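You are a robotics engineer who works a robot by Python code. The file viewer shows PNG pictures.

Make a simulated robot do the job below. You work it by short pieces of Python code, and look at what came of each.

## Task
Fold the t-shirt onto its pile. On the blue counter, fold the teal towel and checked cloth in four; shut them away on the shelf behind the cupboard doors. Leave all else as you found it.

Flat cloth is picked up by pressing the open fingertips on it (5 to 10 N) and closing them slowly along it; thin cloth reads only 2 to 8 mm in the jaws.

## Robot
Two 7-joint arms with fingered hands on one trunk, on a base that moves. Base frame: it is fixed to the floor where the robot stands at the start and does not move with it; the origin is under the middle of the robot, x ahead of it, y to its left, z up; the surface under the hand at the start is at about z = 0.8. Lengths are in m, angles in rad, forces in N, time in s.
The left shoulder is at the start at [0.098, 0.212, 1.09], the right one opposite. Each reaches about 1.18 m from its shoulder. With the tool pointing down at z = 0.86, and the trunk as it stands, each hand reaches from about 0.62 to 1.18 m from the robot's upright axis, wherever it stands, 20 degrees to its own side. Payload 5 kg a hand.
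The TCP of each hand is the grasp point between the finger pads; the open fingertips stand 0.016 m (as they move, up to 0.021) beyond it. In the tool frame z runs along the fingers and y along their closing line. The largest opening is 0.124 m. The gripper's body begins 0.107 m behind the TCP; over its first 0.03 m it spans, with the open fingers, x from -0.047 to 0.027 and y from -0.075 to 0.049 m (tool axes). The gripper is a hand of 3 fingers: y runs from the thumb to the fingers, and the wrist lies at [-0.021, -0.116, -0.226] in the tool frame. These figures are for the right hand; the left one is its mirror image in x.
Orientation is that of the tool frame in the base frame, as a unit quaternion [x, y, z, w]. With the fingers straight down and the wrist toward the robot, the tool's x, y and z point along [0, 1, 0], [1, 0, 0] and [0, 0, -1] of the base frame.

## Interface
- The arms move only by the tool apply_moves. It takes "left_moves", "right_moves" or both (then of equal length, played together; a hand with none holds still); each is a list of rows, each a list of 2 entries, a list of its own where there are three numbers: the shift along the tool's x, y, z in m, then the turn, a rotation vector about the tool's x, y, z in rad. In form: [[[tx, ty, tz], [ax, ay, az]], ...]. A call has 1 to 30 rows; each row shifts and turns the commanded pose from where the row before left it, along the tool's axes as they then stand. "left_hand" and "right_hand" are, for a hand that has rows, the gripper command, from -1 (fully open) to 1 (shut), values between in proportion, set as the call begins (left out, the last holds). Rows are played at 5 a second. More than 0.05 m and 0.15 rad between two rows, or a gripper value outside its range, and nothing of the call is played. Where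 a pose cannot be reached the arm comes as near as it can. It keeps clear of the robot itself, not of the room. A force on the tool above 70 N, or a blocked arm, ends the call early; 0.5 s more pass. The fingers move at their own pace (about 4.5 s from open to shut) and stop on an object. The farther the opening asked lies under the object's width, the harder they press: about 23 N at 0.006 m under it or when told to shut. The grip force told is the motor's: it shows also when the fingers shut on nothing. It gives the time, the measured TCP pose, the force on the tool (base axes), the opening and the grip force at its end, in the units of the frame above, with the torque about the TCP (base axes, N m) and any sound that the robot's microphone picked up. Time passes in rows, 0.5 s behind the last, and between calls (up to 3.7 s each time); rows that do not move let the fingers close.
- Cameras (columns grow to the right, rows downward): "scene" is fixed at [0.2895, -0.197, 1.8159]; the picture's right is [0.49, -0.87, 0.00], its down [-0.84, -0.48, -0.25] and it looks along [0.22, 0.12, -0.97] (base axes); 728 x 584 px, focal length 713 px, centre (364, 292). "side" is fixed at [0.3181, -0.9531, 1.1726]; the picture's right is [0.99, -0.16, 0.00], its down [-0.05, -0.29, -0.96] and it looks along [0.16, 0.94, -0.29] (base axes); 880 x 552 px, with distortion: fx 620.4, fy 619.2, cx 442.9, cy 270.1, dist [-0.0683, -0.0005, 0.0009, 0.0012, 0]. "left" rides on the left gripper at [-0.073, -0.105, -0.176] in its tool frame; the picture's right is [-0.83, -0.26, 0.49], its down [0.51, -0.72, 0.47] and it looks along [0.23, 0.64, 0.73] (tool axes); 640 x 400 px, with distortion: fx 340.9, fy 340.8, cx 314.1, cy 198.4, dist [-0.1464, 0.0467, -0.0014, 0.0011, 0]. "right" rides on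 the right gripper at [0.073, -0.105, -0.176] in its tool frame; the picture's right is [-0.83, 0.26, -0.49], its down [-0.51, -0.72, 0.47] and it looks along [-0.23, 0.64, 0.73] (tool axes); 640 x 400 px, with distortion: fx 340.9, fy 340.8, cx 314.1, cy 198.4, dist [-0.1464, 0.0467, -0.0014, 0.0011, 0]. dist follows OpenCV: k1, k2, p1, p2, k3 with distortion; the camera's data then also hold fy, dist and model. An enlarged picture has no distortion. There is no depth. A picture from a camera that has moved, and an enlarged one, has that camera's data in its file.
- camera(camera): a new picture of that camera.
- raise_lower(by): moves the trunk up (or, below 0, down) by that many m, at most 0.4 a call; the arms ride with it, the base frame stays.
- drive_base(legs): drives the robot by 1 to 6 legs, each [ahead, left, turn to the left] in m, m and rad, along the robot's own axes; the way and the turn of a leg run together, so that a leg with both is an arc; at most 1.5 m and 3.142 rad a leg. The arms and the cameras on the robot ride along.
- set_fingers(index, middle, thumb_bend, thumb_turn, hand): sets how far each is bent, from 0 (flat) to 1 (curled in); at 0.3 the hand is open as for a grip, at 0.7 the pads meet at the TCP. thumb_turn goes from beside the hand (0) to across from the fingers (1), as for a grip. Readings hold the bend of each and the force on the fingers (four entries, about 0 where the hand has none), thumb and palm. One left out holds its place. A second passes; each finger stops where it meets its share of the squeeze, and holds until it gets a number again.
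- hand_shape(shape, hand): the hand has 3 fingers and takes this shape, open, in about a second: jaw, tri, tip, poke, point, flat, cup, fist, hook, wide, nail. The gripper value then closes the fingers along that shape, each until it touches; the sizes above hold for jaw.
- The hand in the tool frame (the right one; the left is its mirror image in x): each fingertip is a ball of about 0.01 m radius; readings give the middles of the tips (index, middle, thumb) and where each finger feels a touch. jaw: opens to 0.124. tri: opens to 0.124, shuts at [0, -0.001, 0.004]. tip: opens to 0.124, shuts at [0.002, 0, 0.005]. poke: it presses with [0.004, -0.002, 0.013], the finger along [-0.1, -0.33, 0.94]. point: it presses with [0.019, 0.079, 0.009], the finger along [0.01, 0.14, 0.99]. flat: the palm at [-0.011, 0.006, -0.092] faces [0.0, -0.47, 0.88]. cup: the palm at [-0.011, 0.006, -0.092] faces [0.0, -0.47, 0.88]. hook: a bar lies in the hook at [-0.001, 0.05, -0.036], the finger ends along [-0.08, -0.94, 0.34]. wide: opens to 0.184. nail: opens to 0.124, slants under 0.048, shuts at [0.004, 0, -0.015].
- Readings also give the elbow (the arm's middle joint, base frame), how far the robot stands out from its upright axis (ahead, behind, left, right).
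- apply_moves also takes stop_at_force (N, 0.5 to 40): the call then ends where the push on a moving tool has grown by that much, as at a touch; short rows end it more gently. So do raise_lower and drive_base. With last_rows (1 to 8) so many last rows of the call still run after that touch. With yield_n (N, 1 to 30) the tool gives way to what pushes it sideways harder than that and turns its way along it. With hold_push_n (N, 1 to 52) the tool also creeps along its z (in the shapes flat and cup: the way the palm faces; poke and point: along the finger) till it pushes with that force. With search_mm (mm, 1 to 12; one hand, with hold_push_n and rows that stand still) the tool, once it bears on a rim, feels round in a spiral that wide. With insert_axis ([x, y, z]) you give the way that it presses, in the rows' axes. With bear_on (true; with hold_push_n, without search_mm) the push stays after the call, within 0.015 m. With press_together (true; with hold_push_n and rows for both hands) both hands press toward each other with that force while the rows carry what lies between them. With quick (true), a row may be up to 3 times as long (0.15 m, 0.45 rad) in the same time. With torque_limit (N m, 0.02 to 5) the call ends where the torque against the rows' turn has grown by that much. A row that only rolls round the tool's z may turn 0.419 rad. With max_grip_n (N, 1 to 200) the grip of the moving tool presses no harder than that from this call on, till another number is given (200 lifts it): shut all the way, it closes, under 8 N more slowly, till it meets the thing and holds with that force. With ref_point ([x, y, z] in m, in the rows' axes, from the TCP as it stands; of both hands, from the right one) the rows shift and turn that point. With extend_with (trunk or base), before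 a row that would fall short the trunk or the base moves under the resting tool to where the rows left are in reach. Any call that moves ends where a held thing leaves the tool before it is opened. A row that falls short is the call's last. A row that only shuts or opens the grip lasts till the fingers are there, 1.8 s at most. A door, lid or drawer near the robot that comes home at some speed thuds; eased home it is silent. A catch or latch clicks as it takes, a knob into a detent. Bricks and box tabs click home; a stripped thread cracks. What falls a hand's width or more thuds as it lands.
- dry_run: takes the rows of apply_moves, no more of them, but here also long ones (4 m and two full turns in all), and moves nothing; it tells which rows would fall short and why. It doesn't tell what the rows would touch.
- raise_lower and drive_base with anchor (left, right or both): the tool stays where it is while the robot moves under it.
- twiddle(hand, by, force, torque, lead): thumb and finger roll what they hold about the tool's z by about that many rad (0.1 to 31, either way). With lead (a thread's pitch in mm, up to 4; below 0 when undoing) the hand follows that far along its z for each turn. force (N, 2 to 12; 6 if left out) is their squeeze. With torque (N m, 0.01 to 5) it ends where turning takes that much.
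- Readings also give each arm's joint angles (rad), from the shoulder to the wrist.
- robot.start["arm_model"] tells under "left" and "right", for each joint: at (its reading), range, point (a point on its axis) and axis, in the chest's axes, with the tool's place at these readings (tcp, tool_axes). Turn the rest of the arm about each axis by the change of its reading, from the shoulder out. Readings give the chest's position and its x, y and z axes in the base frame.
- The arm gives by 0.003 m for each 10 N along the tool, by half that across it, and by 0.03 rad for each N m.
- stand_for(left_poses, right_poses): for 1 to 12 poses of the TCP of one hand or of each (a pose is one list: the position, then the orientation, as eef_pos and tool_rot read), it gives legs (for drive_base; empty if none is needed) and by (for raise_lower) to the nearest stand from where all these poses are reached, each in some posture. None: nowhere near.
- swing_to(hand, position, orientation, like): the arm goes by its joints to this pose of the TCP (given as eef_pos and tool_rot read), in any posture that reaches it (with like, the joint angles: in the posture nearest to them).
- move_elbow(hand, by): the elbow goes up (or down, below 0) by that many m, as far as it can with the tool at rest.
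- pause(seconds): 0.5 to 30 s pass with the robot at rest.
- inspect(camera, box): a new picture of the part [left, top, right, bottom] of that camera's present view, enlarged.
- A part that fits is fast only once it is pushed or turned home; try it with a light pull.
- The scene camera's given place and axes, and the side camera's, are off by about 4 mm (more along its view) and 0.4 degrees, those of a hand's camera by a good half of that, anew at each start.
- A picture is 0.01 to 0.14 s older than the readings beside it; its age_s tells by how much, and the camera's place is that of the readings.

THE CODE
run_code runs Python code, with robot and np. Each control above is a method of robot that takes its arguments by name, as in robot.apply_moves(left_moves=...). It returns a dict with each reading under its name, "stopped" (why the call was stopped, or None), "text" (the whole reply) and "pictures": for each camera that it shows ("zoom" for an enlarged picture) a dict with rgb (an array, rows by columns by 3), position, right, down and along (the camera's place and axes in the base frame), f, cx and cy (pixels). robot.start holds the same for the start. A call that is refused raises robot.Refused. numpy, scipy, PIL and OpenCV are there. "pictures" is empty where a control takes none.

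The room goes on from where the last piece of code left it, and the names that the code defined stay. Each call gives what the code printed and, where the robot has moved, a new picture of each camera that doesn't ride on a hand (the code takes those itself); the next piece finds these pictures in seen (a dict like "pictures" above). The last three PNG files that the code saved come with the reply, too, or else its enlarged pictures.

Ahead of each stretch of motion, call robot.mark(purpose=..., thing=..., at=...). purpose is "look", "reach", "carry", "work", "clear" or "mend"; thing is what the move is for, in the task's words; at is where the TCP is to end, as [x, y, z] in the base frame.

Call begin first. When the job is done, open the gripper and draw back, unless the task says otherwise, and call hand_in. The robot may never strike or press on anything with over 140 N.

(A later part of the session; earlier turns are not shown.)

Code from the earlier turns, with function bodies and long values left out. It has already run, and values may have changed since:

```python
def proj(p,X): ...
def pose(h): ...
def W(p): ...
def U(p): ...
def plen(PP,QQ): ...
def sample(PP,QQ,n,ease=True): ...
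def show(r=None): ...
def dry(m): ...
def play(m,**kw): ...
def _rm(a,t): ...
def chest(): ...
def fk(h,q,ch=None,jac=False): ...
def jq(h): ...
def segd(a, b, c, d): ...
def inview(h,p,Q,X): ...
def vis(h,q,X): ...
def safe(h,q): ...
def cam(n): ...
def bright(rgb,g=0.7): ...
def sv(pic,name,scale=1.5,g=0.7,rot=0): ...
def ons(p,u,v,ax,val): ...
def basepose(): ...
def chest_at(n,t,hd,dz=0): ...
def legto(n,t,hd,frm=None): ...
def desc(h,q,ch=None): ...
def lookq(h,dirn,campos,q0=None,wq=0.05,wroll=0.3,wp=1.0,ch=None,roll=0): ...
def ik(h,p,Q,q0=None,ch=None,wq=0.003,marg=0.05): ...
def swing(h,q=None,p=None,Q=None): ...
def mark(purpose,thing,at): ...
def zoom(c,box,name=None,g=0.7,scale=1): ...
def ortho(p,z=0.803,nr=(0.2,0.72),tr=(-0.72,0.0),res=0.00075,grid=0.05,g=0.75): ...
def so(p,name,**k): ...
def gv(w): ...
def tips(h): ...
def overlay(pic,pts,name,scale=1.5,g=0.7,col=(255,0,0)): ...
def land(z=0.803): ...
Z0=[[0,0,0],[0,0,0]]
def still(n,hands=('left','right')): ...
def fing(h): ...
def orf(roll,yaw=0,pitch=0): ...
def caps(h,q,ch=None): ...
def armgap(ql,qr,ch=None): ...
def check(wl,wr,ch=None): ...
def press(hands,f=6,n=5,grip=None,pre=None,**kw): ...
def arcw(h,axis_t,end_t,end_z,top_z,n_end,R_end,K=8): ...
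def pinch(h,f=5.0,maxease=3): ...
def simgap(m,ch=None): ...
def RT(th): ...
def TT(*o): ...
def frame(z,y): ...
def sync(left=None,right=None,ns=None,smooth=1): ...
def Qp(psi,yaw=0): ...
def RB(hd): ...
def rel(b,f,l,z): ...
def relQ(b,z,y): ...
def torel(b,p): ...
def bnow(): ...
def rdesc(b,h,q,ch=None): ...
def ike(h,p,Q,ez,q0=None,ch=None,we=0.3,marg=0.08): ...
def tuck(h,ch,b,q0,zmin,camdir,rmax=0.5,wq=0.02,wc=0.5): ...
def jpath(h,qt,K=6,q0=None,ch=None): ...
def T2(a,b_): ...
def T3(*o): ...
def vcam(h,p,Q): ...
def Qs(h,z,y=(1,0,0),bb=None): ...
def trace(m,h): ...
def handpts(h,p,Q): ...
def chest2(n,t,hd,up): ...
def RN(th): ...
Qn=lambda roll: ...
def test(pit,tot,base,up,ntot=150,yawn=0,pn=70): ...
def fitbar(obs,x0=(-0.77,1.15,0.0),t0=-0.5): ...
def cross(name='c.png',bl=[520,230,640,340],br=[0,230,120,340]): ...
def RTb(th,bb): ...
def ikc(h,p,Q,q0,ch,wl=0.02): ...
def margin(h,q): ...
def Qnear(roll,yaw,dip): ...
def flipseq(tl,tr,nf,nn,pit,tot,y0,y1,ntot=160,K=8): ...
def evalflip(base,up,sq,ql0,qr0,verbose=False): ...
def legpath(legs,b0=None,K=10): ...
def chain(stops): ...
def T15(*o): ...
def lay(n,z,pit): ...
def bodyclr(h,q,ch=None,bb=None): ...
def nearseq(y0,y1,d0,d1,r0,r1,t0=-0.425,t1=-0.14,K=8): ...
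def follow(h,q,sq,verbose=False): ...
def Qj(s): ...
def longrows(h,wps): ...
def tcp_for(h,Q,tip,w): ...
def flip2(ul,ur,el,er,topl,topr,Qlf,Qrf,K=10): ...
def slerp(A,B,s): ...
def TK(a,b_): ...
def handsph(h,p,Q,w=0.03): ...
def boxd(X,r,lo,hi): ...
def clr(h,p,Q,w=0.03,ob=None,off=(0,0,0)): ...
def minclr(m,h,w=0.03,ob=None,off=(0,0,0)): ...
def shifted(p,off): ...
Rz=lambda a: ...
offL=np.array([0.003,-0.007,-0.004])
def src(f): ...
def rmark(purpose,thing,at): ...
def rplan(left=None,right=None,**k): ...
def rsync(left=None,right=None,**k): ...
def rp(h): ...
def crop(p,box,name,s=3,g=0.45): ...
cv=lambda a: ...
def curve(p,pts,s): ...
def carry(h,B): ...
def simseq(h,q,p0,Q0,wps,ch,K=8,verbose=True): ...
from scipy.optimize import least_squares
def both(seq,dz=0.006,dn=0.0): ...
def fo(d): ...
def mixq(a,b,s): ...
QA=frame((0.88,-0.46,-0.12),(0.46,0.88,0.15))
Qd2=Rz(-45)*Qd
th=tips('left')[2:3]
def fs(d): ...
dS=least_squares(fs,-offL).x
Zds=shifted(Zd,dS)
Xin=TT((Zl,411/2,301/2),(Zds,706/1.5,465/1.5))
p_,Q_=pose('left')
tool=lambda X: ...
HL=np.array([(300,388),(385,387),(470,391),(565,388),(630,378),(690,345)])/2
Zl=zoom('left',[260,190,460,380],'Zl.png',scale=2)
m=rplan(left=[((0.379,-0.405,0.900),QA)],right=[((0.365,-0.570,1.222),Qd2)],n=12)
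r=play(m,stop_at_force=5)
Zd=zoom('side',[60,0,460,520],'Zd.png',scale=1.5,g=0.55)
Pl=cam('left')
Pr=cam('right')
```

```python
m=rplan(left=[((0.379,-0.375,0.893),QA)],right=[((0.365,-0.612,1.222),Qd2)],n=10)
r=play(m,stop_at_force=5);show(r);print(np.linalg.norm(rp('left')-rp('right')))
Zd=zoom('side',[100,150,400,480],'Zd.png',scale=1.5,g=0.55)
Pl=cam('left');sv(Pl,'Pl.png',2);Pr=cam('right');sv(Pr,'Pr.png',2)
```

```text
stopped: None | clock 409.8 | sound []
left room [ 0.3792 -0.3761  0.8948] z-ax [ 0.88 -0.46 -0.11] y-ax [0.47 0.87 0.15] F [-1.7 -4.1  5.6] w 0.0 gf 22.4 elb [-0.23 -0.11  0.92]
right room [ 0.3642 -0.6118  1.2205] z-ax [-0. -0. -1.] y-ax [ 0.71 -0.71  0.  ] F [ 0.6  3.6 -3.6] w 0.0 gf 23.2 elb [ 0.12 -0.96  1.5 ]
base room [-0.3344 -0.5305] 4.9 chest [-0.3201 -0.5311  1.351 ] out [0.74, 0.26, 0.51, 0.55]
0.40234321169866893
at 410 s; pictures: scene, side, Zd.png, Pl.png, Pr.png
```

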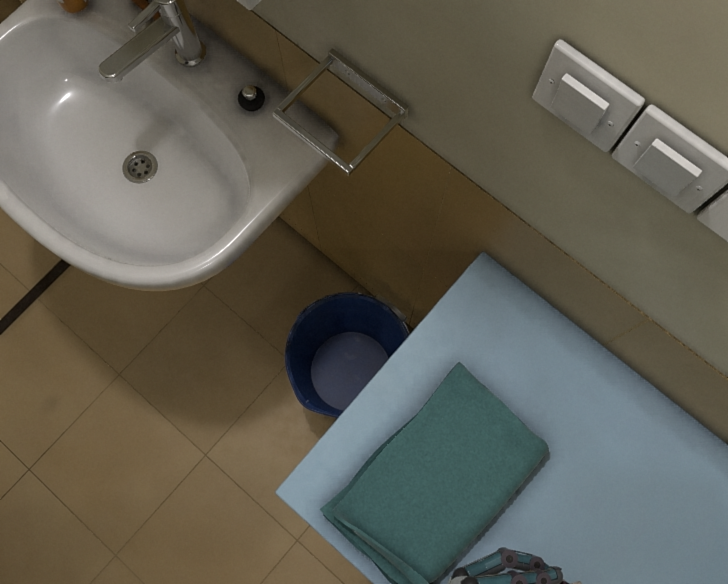

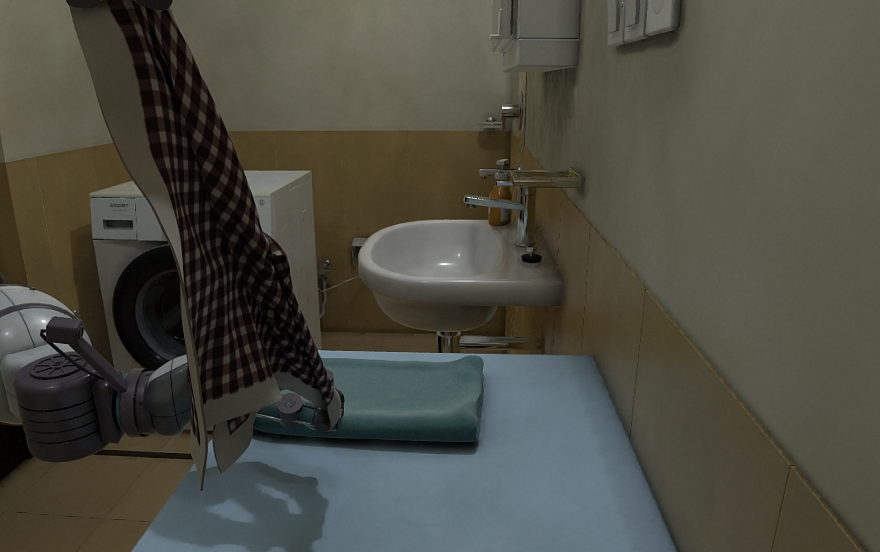

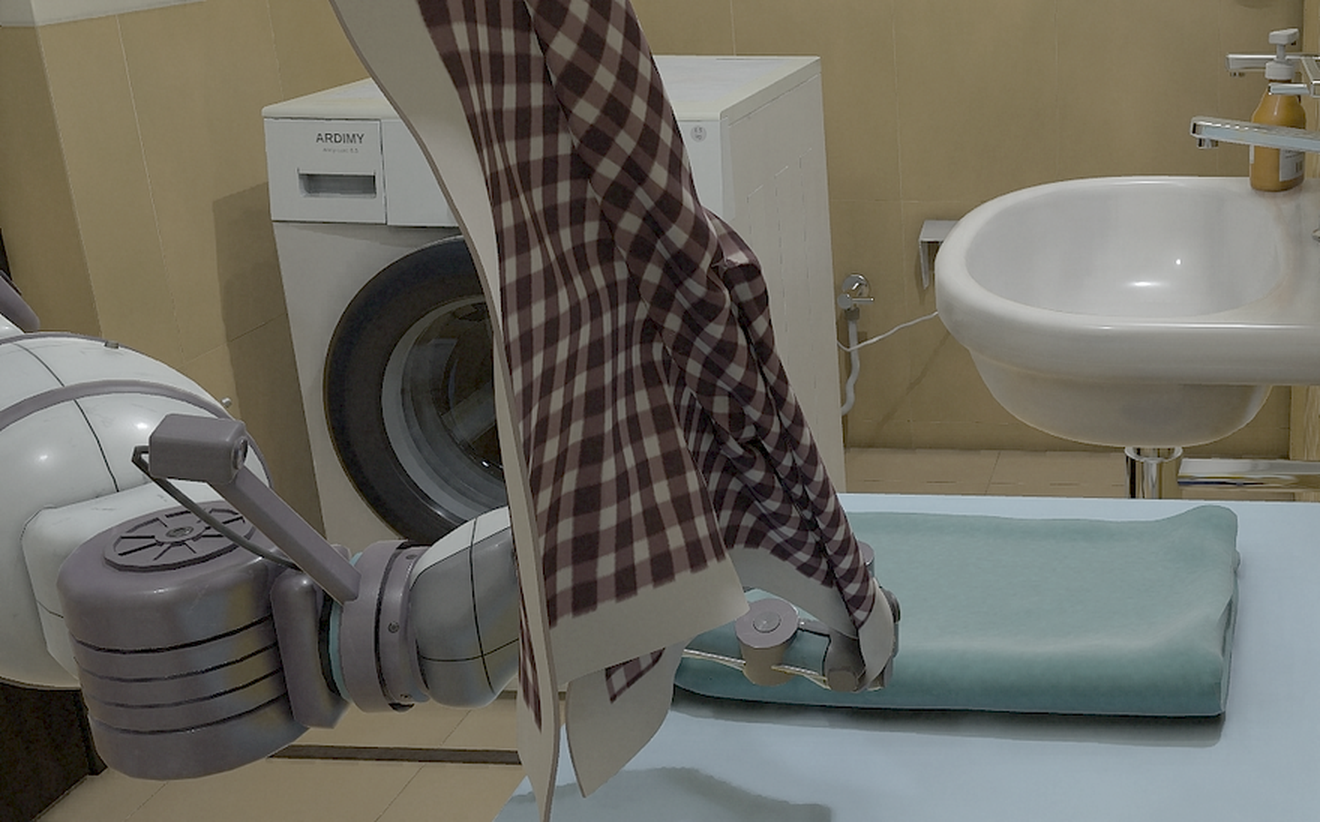

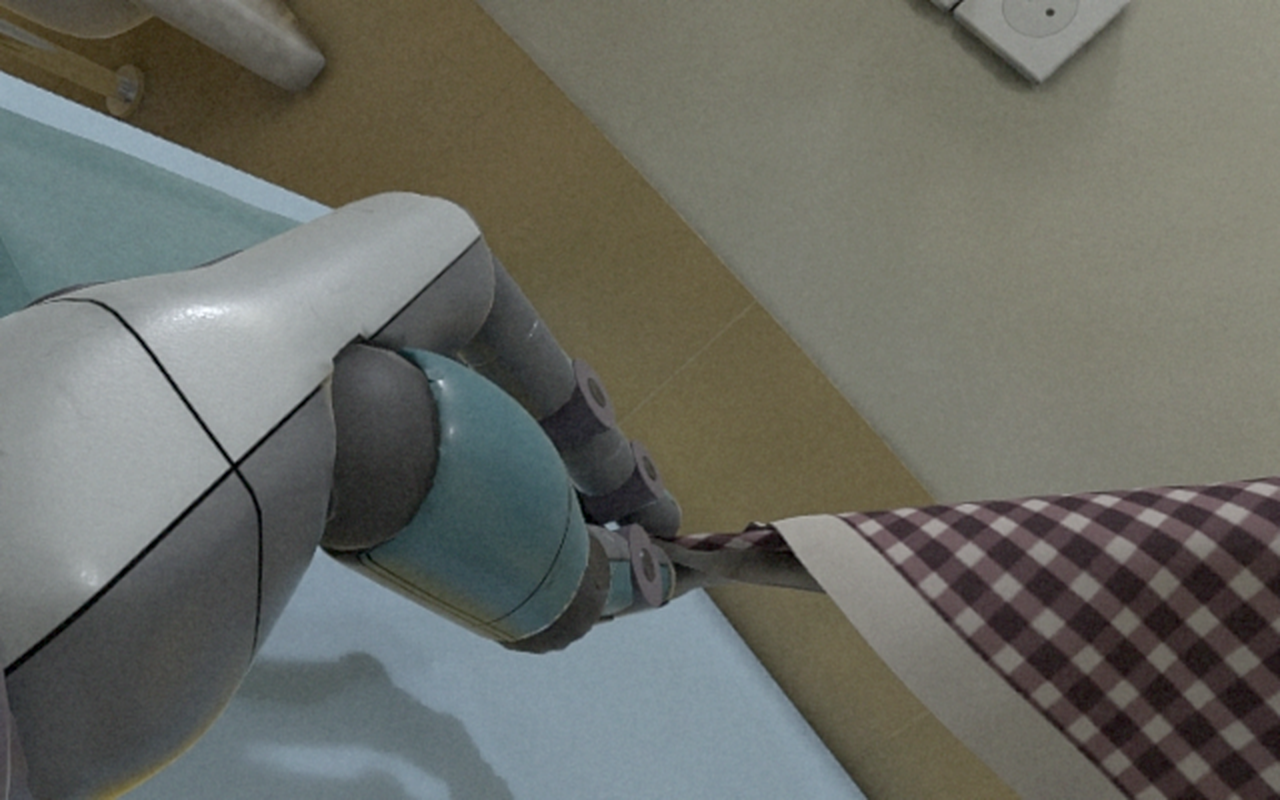

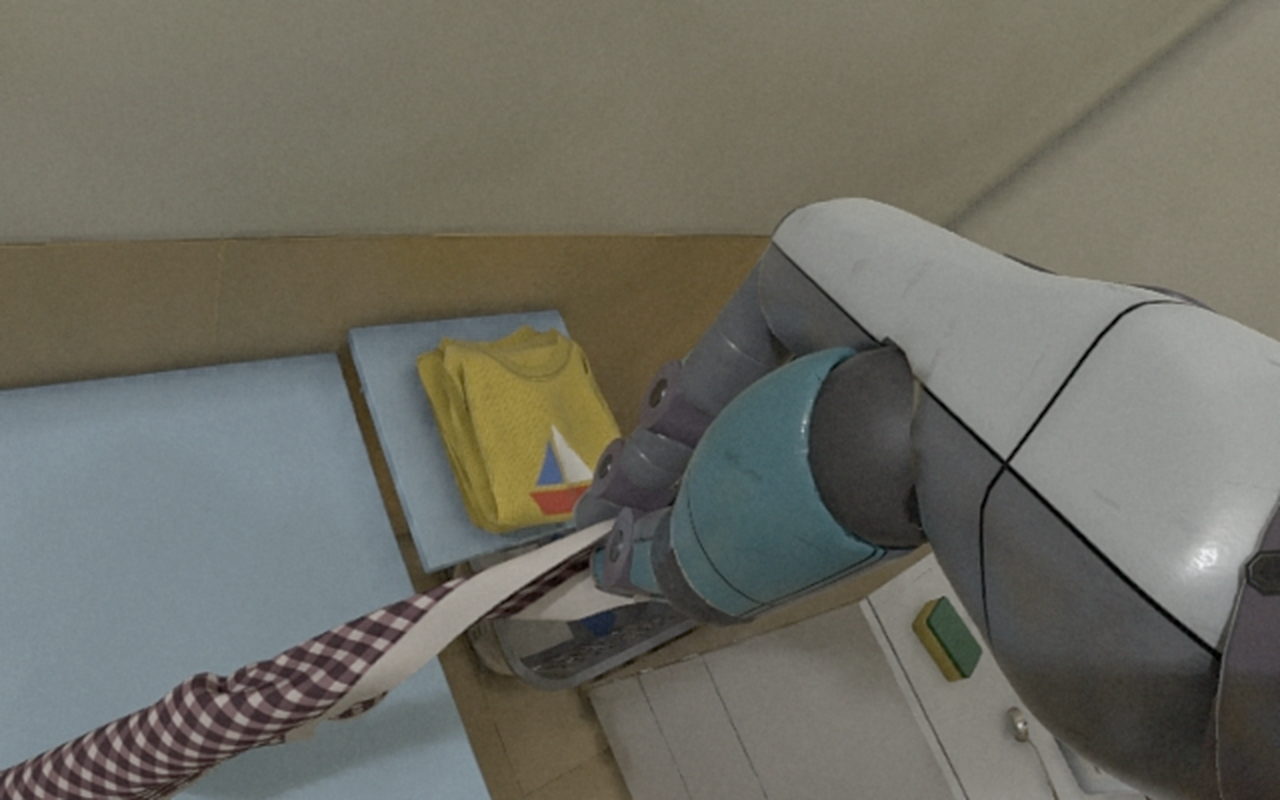

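```python
Zd=zoom('side',[215,200,345,380],'Zd.png',scale=1.5,g=0.45)
Zr=zoom('right',[50,305,190,395],'Zr.png',scale=2,g=0.55)
```

```text
at 410 s; pictures: Zd.png, Zr.png
```

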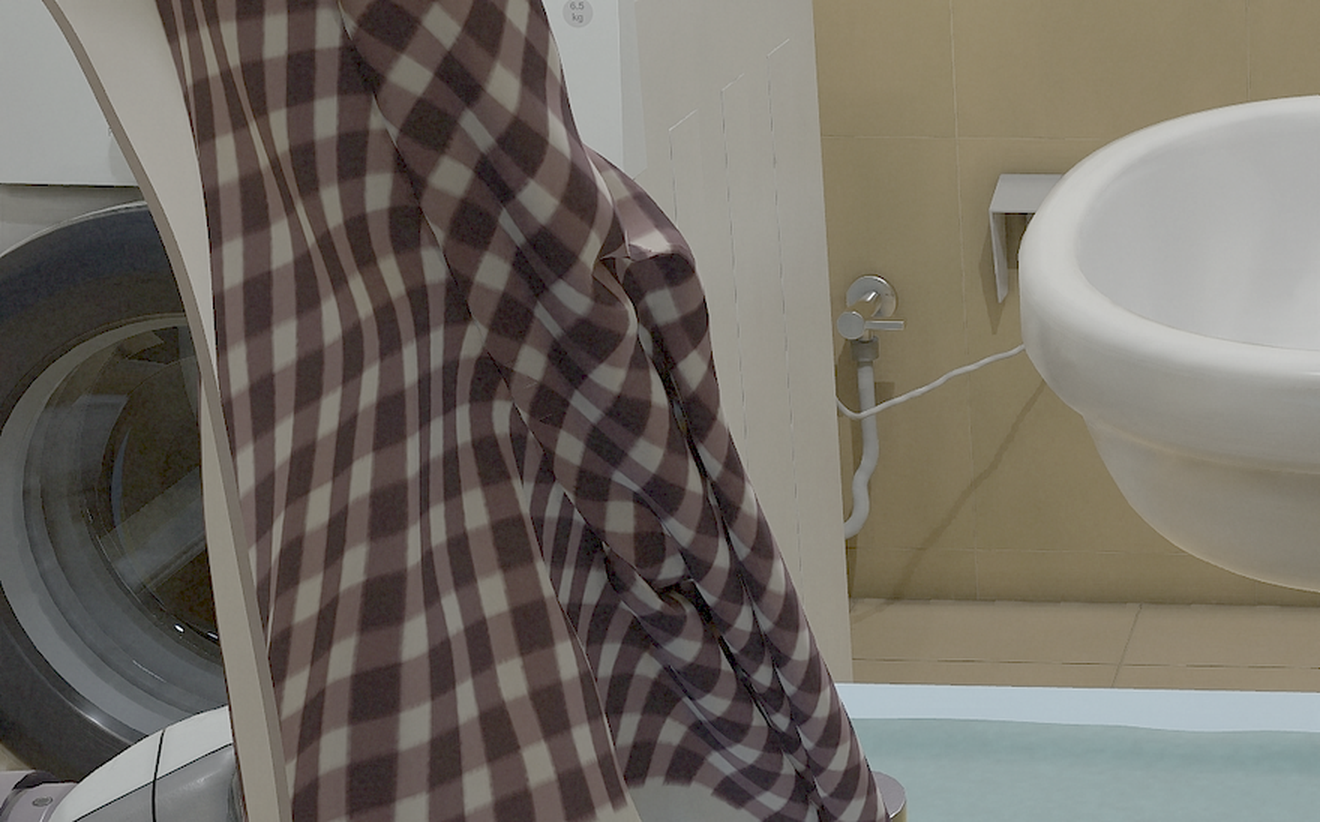

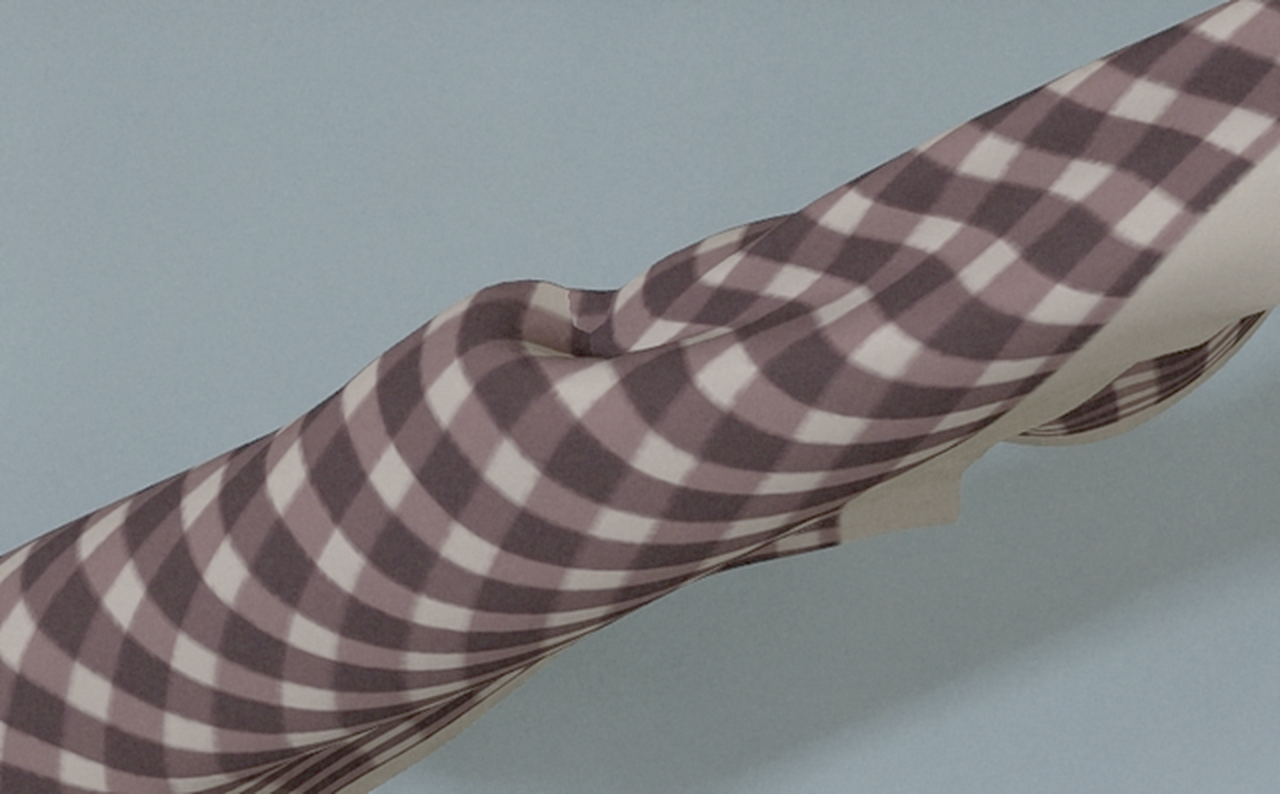

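```python
m=rplan(left=[((0.379,-0.358,0.888),QA)],right=[((0.365,-0.635,1.224),Qd2)],n=8)
r=play(m,stop_at_force=7);show(r);print(np.linalg.norm(rp('left')-rp('right')))
Zd=zoom('side',[185,170,375,420],'Zd.png',scale=1.5,g=0.45)
Pl=cam('left');sv(Pl,'Pl.png',2);Pr=cam('right');sv(Pr,'Pr.png',2)
```

```text
stopped: stopped in row 8 (left hand): the force on the tool changed by as much as was asked; the commanded pose now lies on the row's line, as far along as the tool got | clock 412.4 | sound []
left room [ 0.3791 -0.3664  0.8929] z-ax [ 0.87 -0.47 -0.11] y-ax [0.49 0.86 0.15] F [-1.6 -6.8  8.3] w 0.0 gf 22.9 elb [-0.23 -0.1   0.93]
right room [ 0.3649 -0.6273  1.2183] z-ax [-0. -0. -1.] y-ax [ 0.71 -0.71  0.  ] F [ 1.   6.7 -6.6] w 0.0 gf 22.4 elb [ 0.11 -0.97  1.5 ]
base room [-0.3343 -0.5304] 4.9 chest [-0.3197 -0.5308  1.351 ] out [0.74, 0.26, 0.52, 0.56]
0.41730915398538754
at 413 s; pictures: scene, side, Zd.png, Pl.png, Pr.png
```

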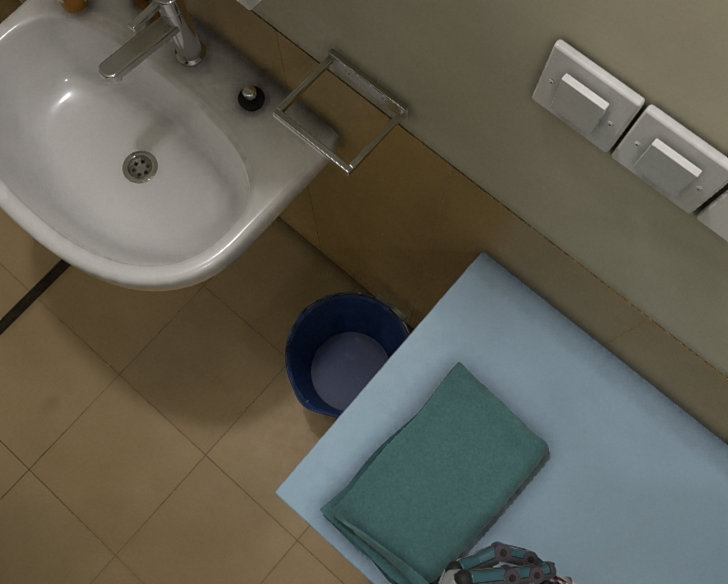

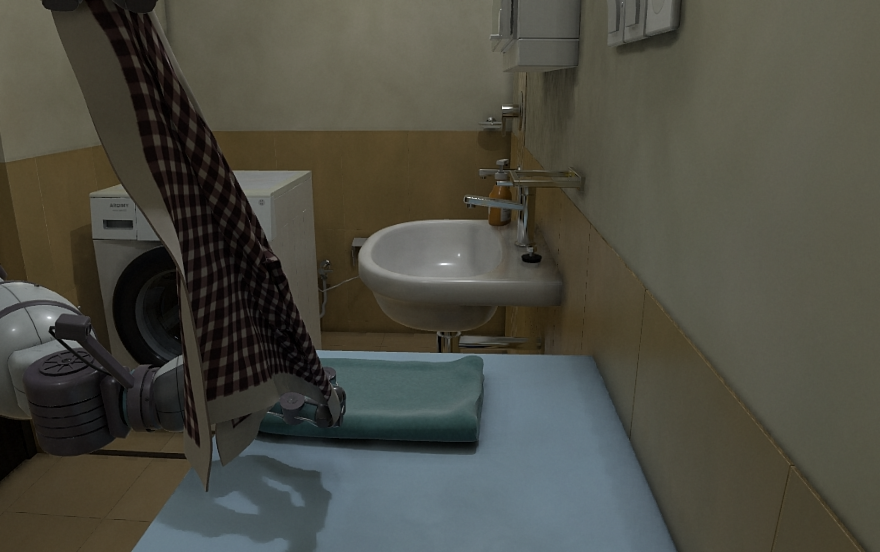

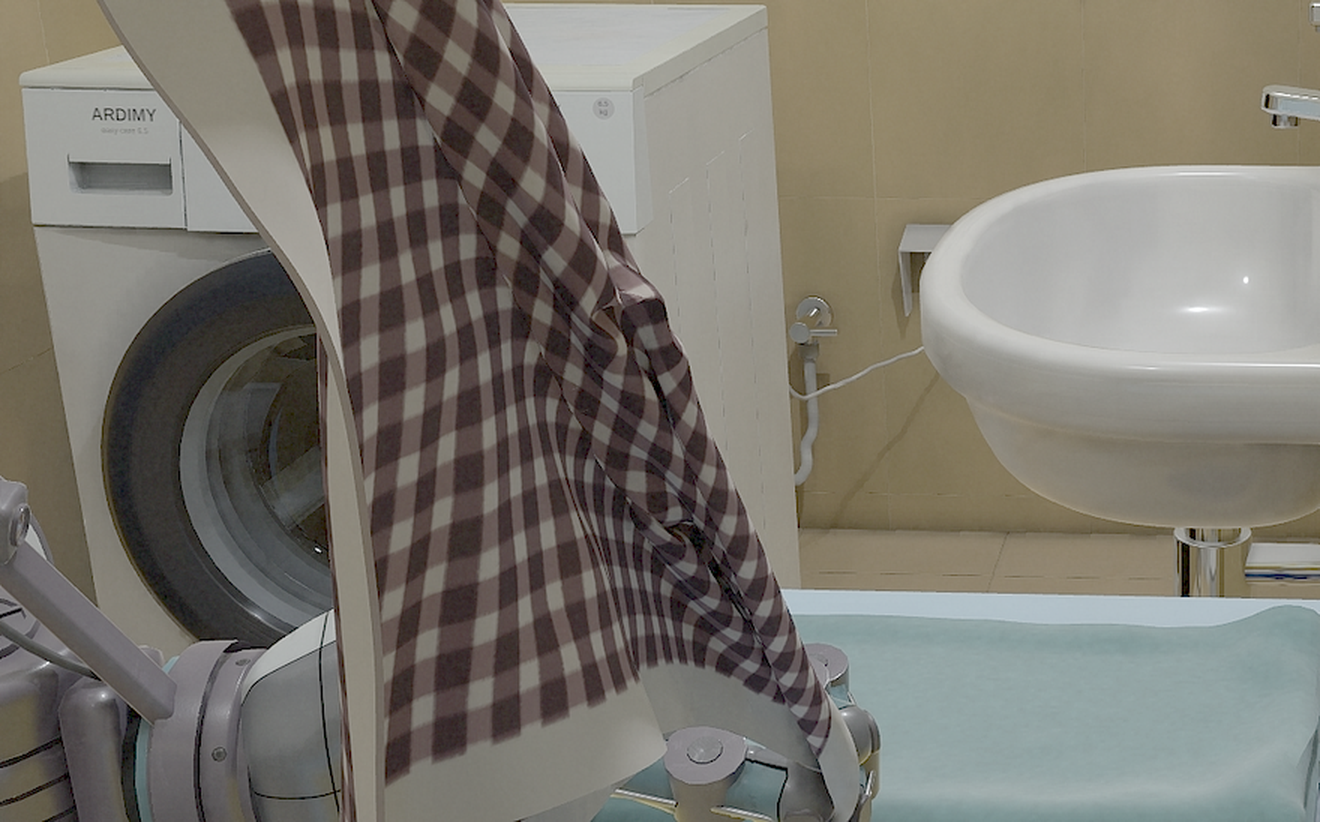

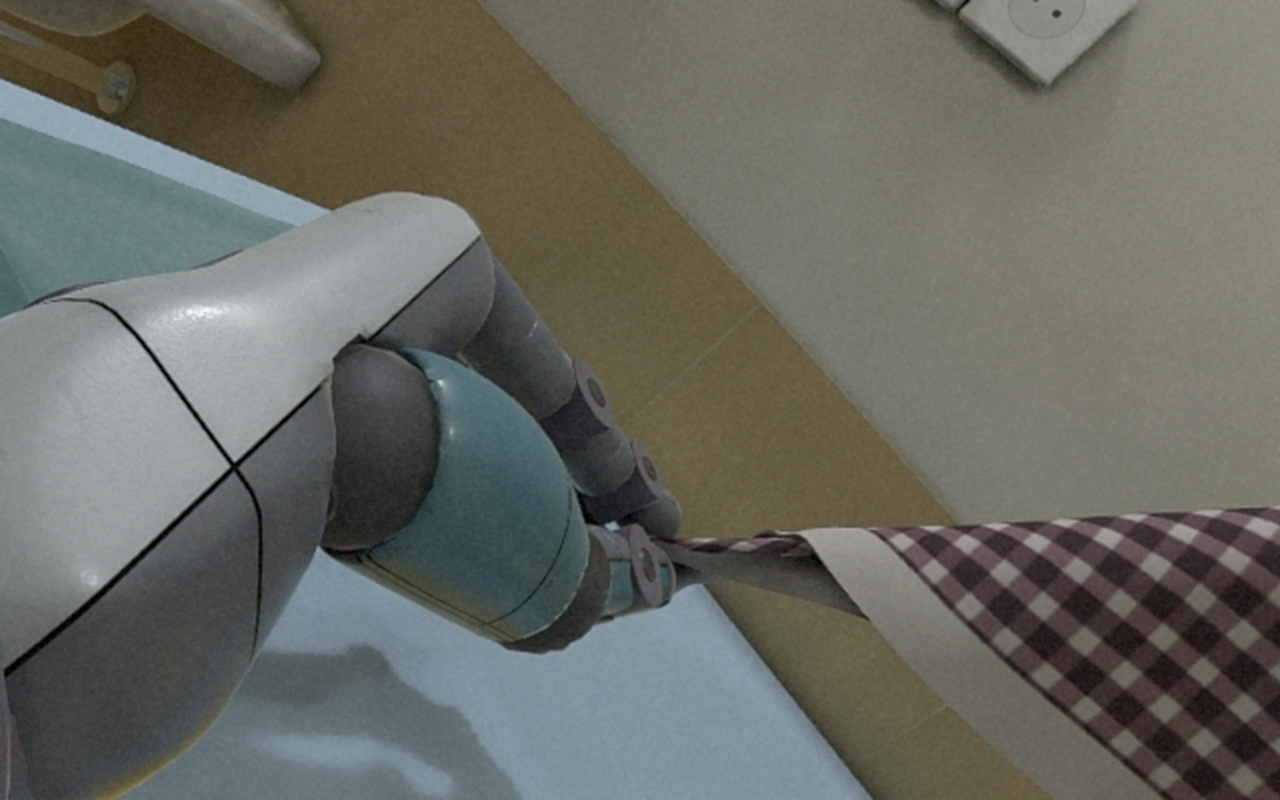

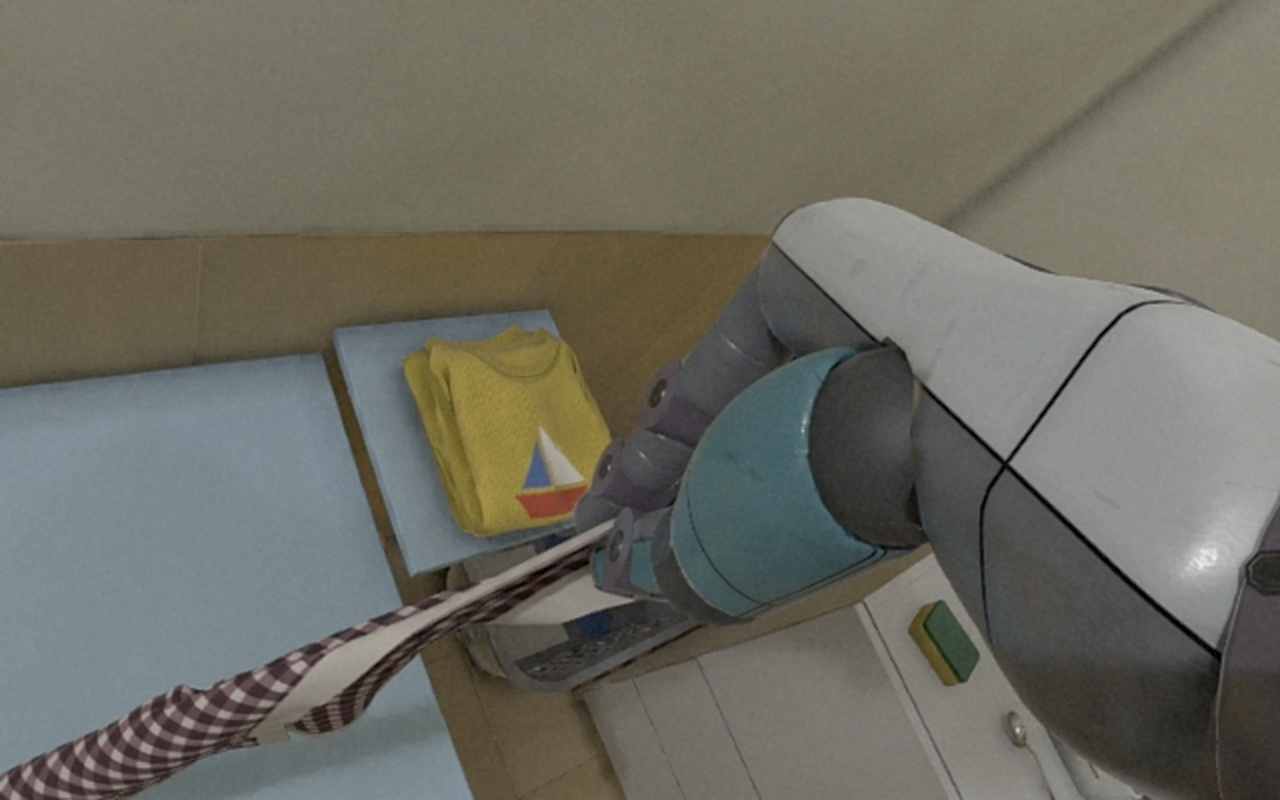

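```python
m=rplan(left=[((0.379,-0.343,0.884),QA)],right=[((0.365,-0.652,1.226),Qd2)],n=8)
r=play(m,stop_at_force=10);show(r);print(np.linalg.norm(rp('left')-rp('right')))
Zd=zoom('side',[185,170,375,420],'Zd.png',scale=1.5,g=0.45)
Pr=cam('right');sv(Pr,'Pr.png',2)
```

```text
stopped: stopped in row 6 (left hand): the force on the tool changed by as much as was asked; the commanded pose now lies on the row's line, as far along as the tool got | clock 415.0 | sound []
left room [ 0.3797 -0.3596  0.8934] z-ax [ 0.88 -0.47 -0.11] y-ax [0.48 0.86 0.15] F [-2.1 -9.2 10.6] w 0.0 gf 22.6 elb [-0.23 -0.1   0.93]
right room [ 0.3641 -0.6361  1.2159] z-ax [-0.01 -0.   -1.  ] y-ax [ 0.71 -0.7  -0.  ] F [ 0.8  9.  -8.5] w 0.0 gf 23.4 elb [ 0.11 -0.98  1.5 ]
base room [-0.3343 -0.5304] 4.9 chest [-0.3196 -0.5307  1.3511] out [0.74, 0.26, 0.52, 0.57]
0.4251402827303005
at 416 s; pictures: scene, side, Zd.png, Pr.png
```

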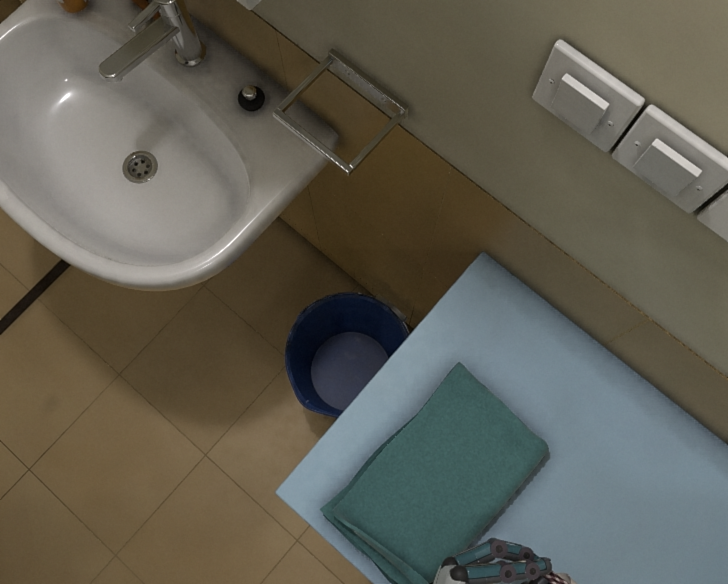

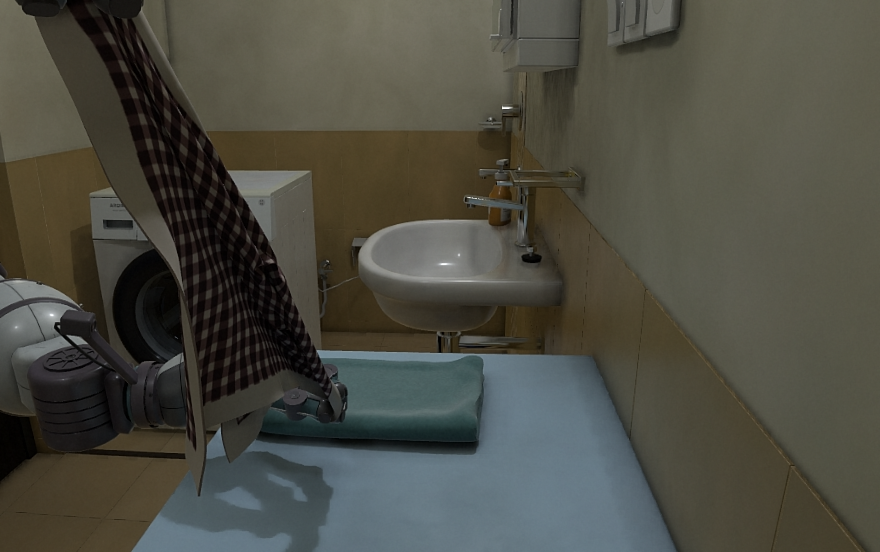

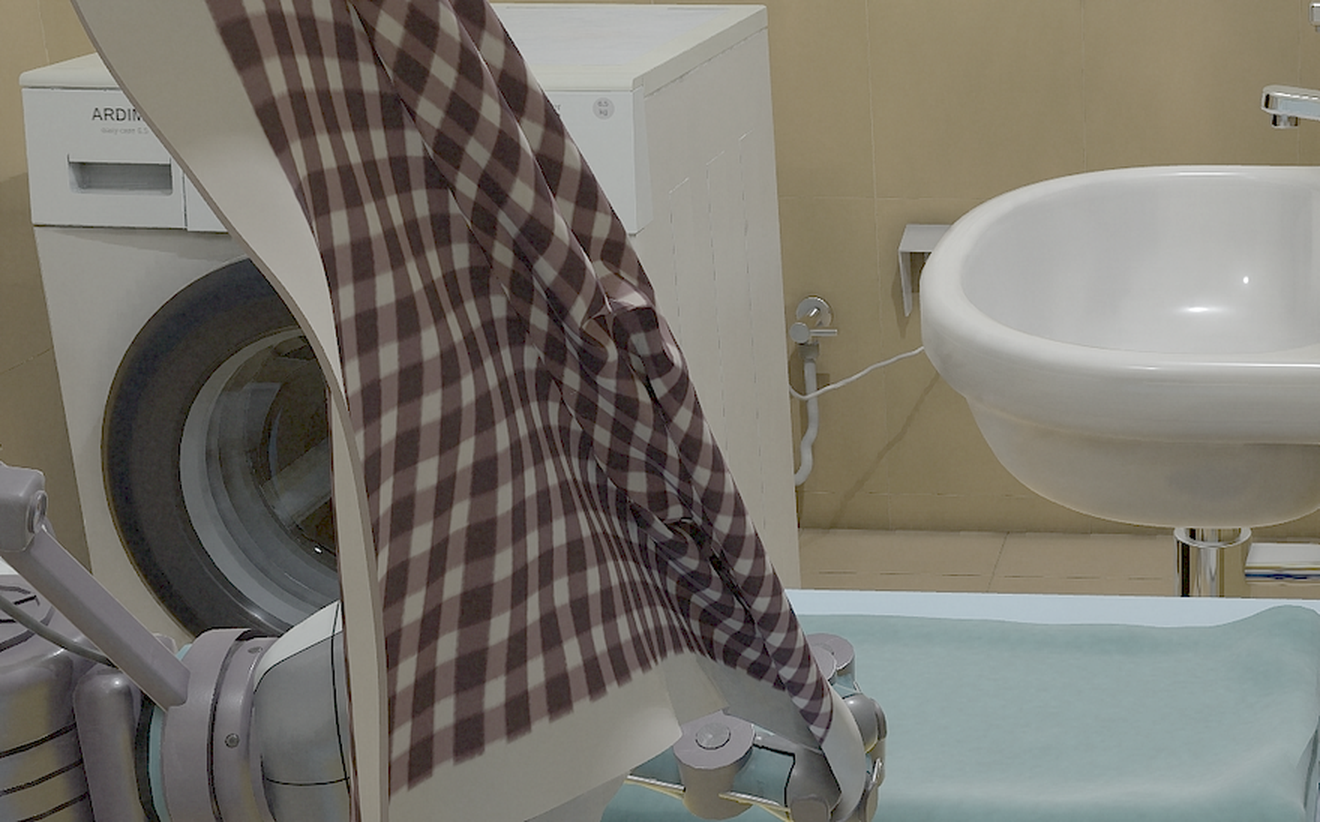

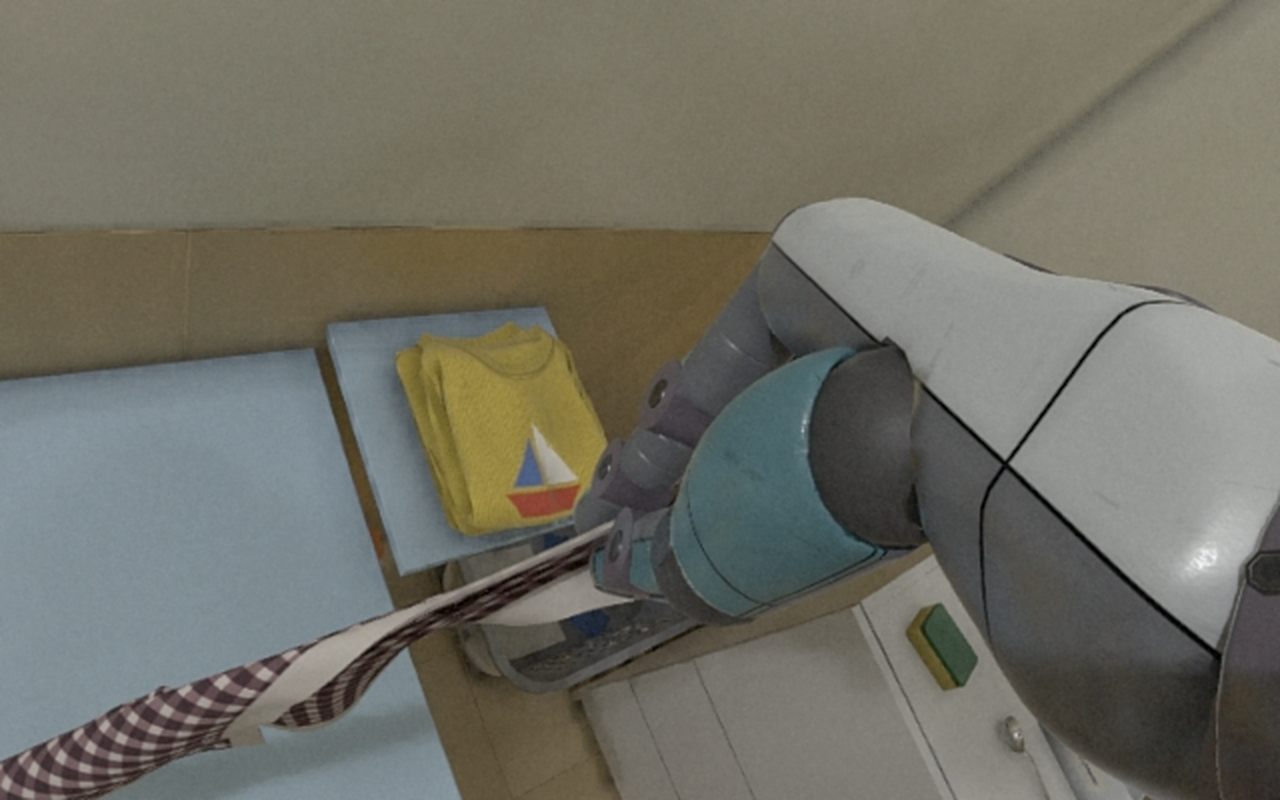

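```python
Zd=zoom('side',[235,235,325,305],'Zd.png',scale=1.5,g=0.4)
Zd2=zoom('side',[250,300,340,370],'Zd2.png',scale=1.5,g=0.4)
Zr=zoom('right',[30,315,140,390],'Zr.png',scale=2,g=0.5)
```

```text
at 417 s; pictures: Zd.png, Zd2.png, Zr.png
```

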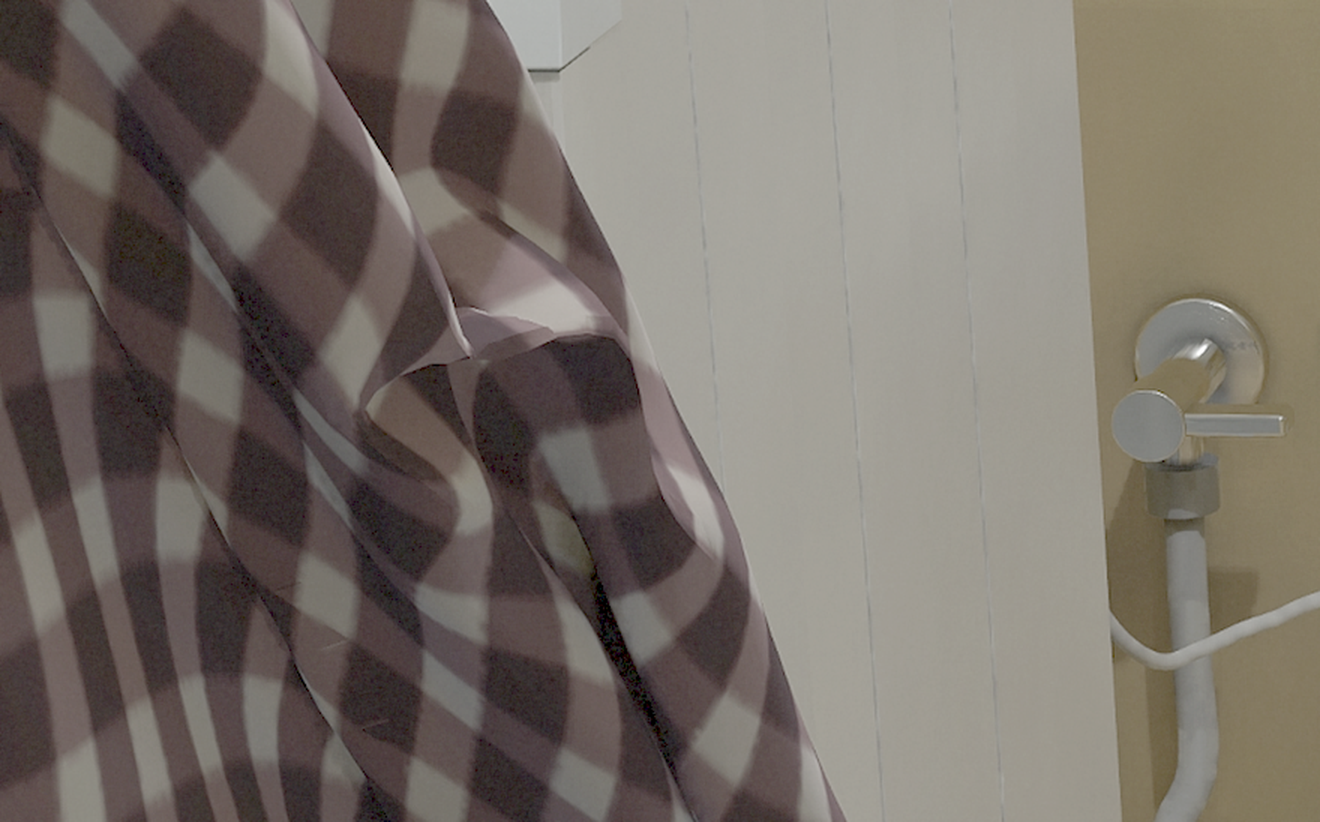

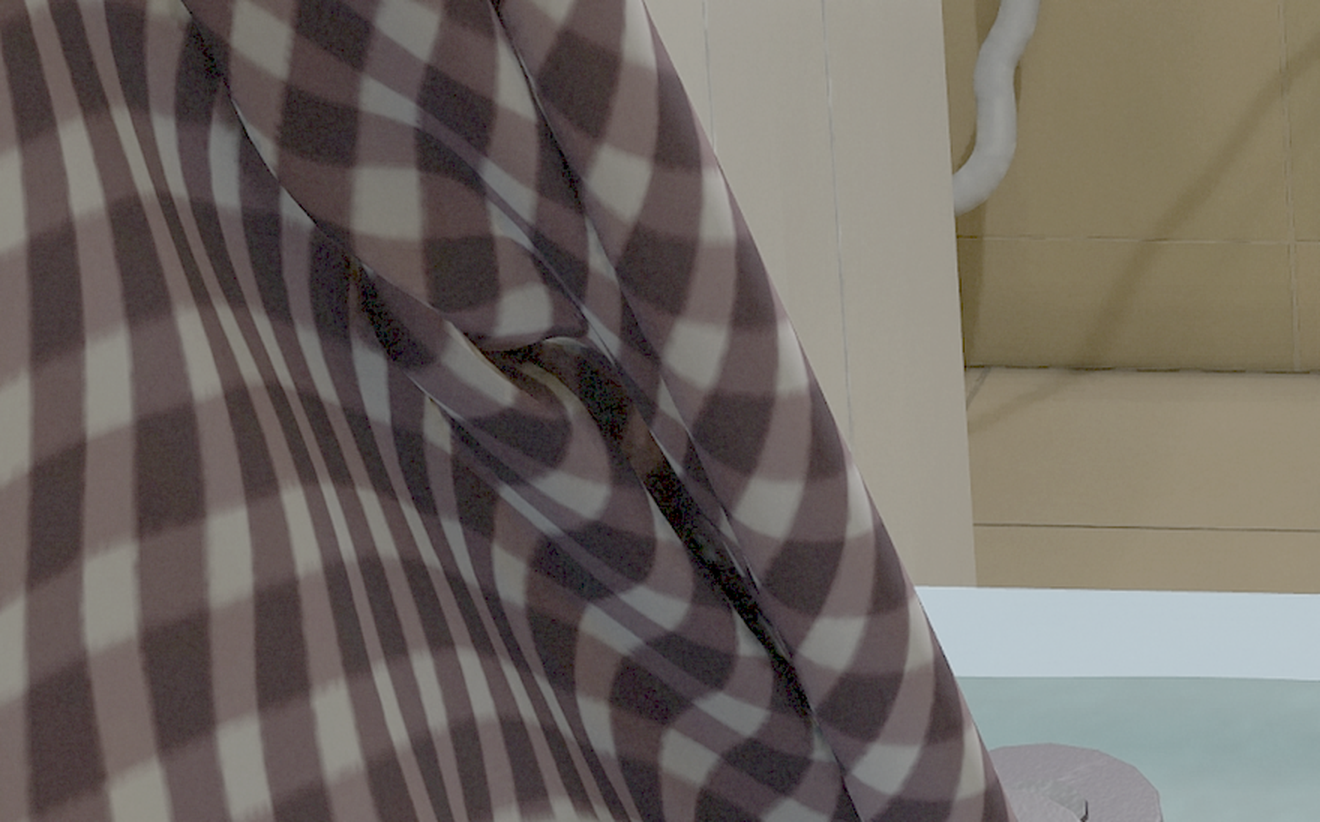

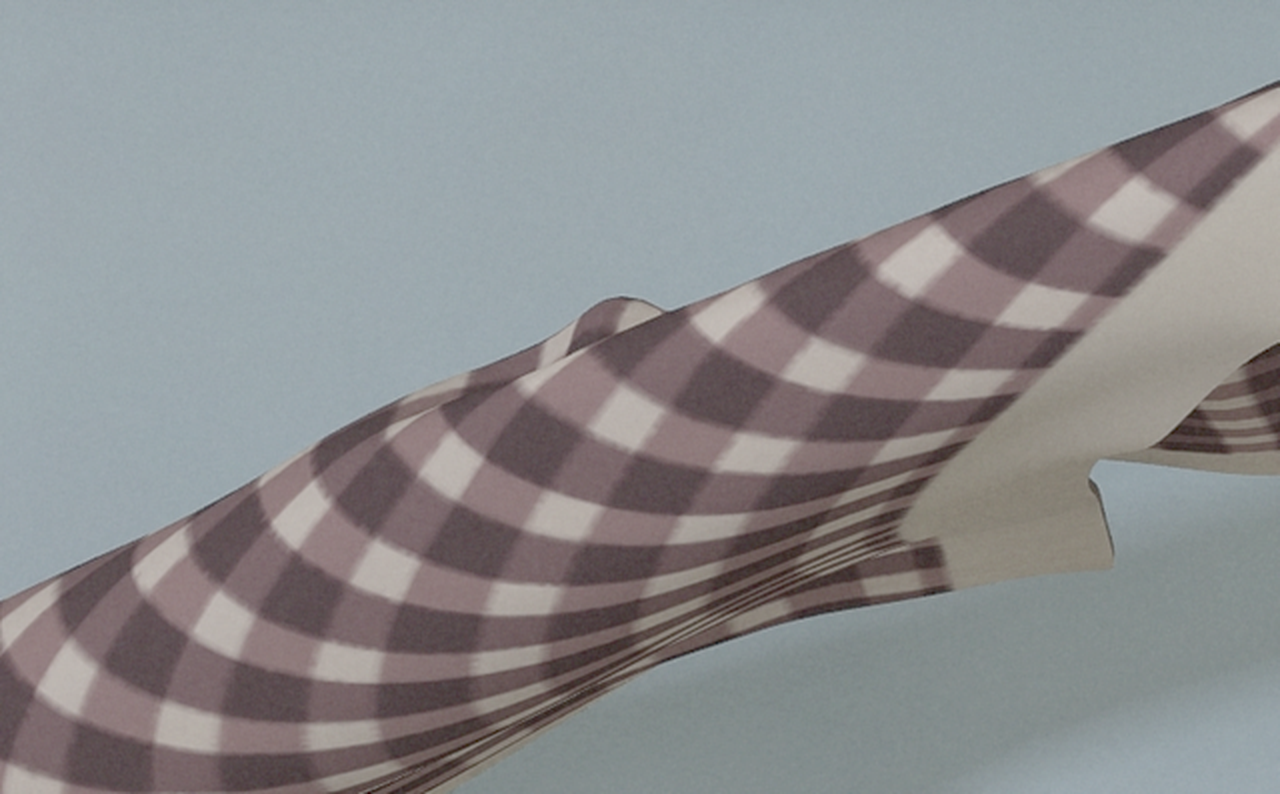

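```python
rmark('mend','checked cloth',(0.30,-0.41,0.93))
m=rplan(left=[((0.379,-0.425,0.900),QA)],right=[((0.365,-0.510,1.222),Qd2)],n=8)
r=play(m)
m={'left_moves':[Z0]*3+rplan(left=[((0.335,-0.40,0.90),QA),((0.285,-0.415,0.945),QA)],n=6,smooth=0.015)['left_moves']+[Z0]*3}
r=play(m,left_hand=gv(0.032));show(r)
Zl=zoom('left',[260,190,520,400],'Zl.png',scale=2)
Zr=zoom('right',[110,220,310,390],'Zr.png',scale=2)
Zd=zoom('side',[130,300,400,510],'Zd.png',scale=1.5,g=0.55)
```

```text
stopped: None | clock 422.3 | sound []
left room [ 0.2842 -0.4148  0.9443] z-ax [ 0.88 -0.46 -0.12] y-ax [0.47 0.87 0.15] F [-1.5 -1.2  1.3] w 0.0326 gf 0.0 elb [-0.29 -0.1   0.92]
right room [ 0.3656 -0.5124  1.2257] z-ax [ 0. -0. -1.] y-ax [ 0.7  -0.71  0.  ] F [0.9 0.8 0.4] w 0.0 gf 22.9 elb [ 0.14 -0.86  1.53]
base room [-0.3344 -0.5304] 4.9 chest [-0.3198 -0.531   1.3511] out [0.75, 0.26, 0.52, 0.46]
at 423 s; pictures: scene, side, Zl.png, Zr.png, Zd.png
```

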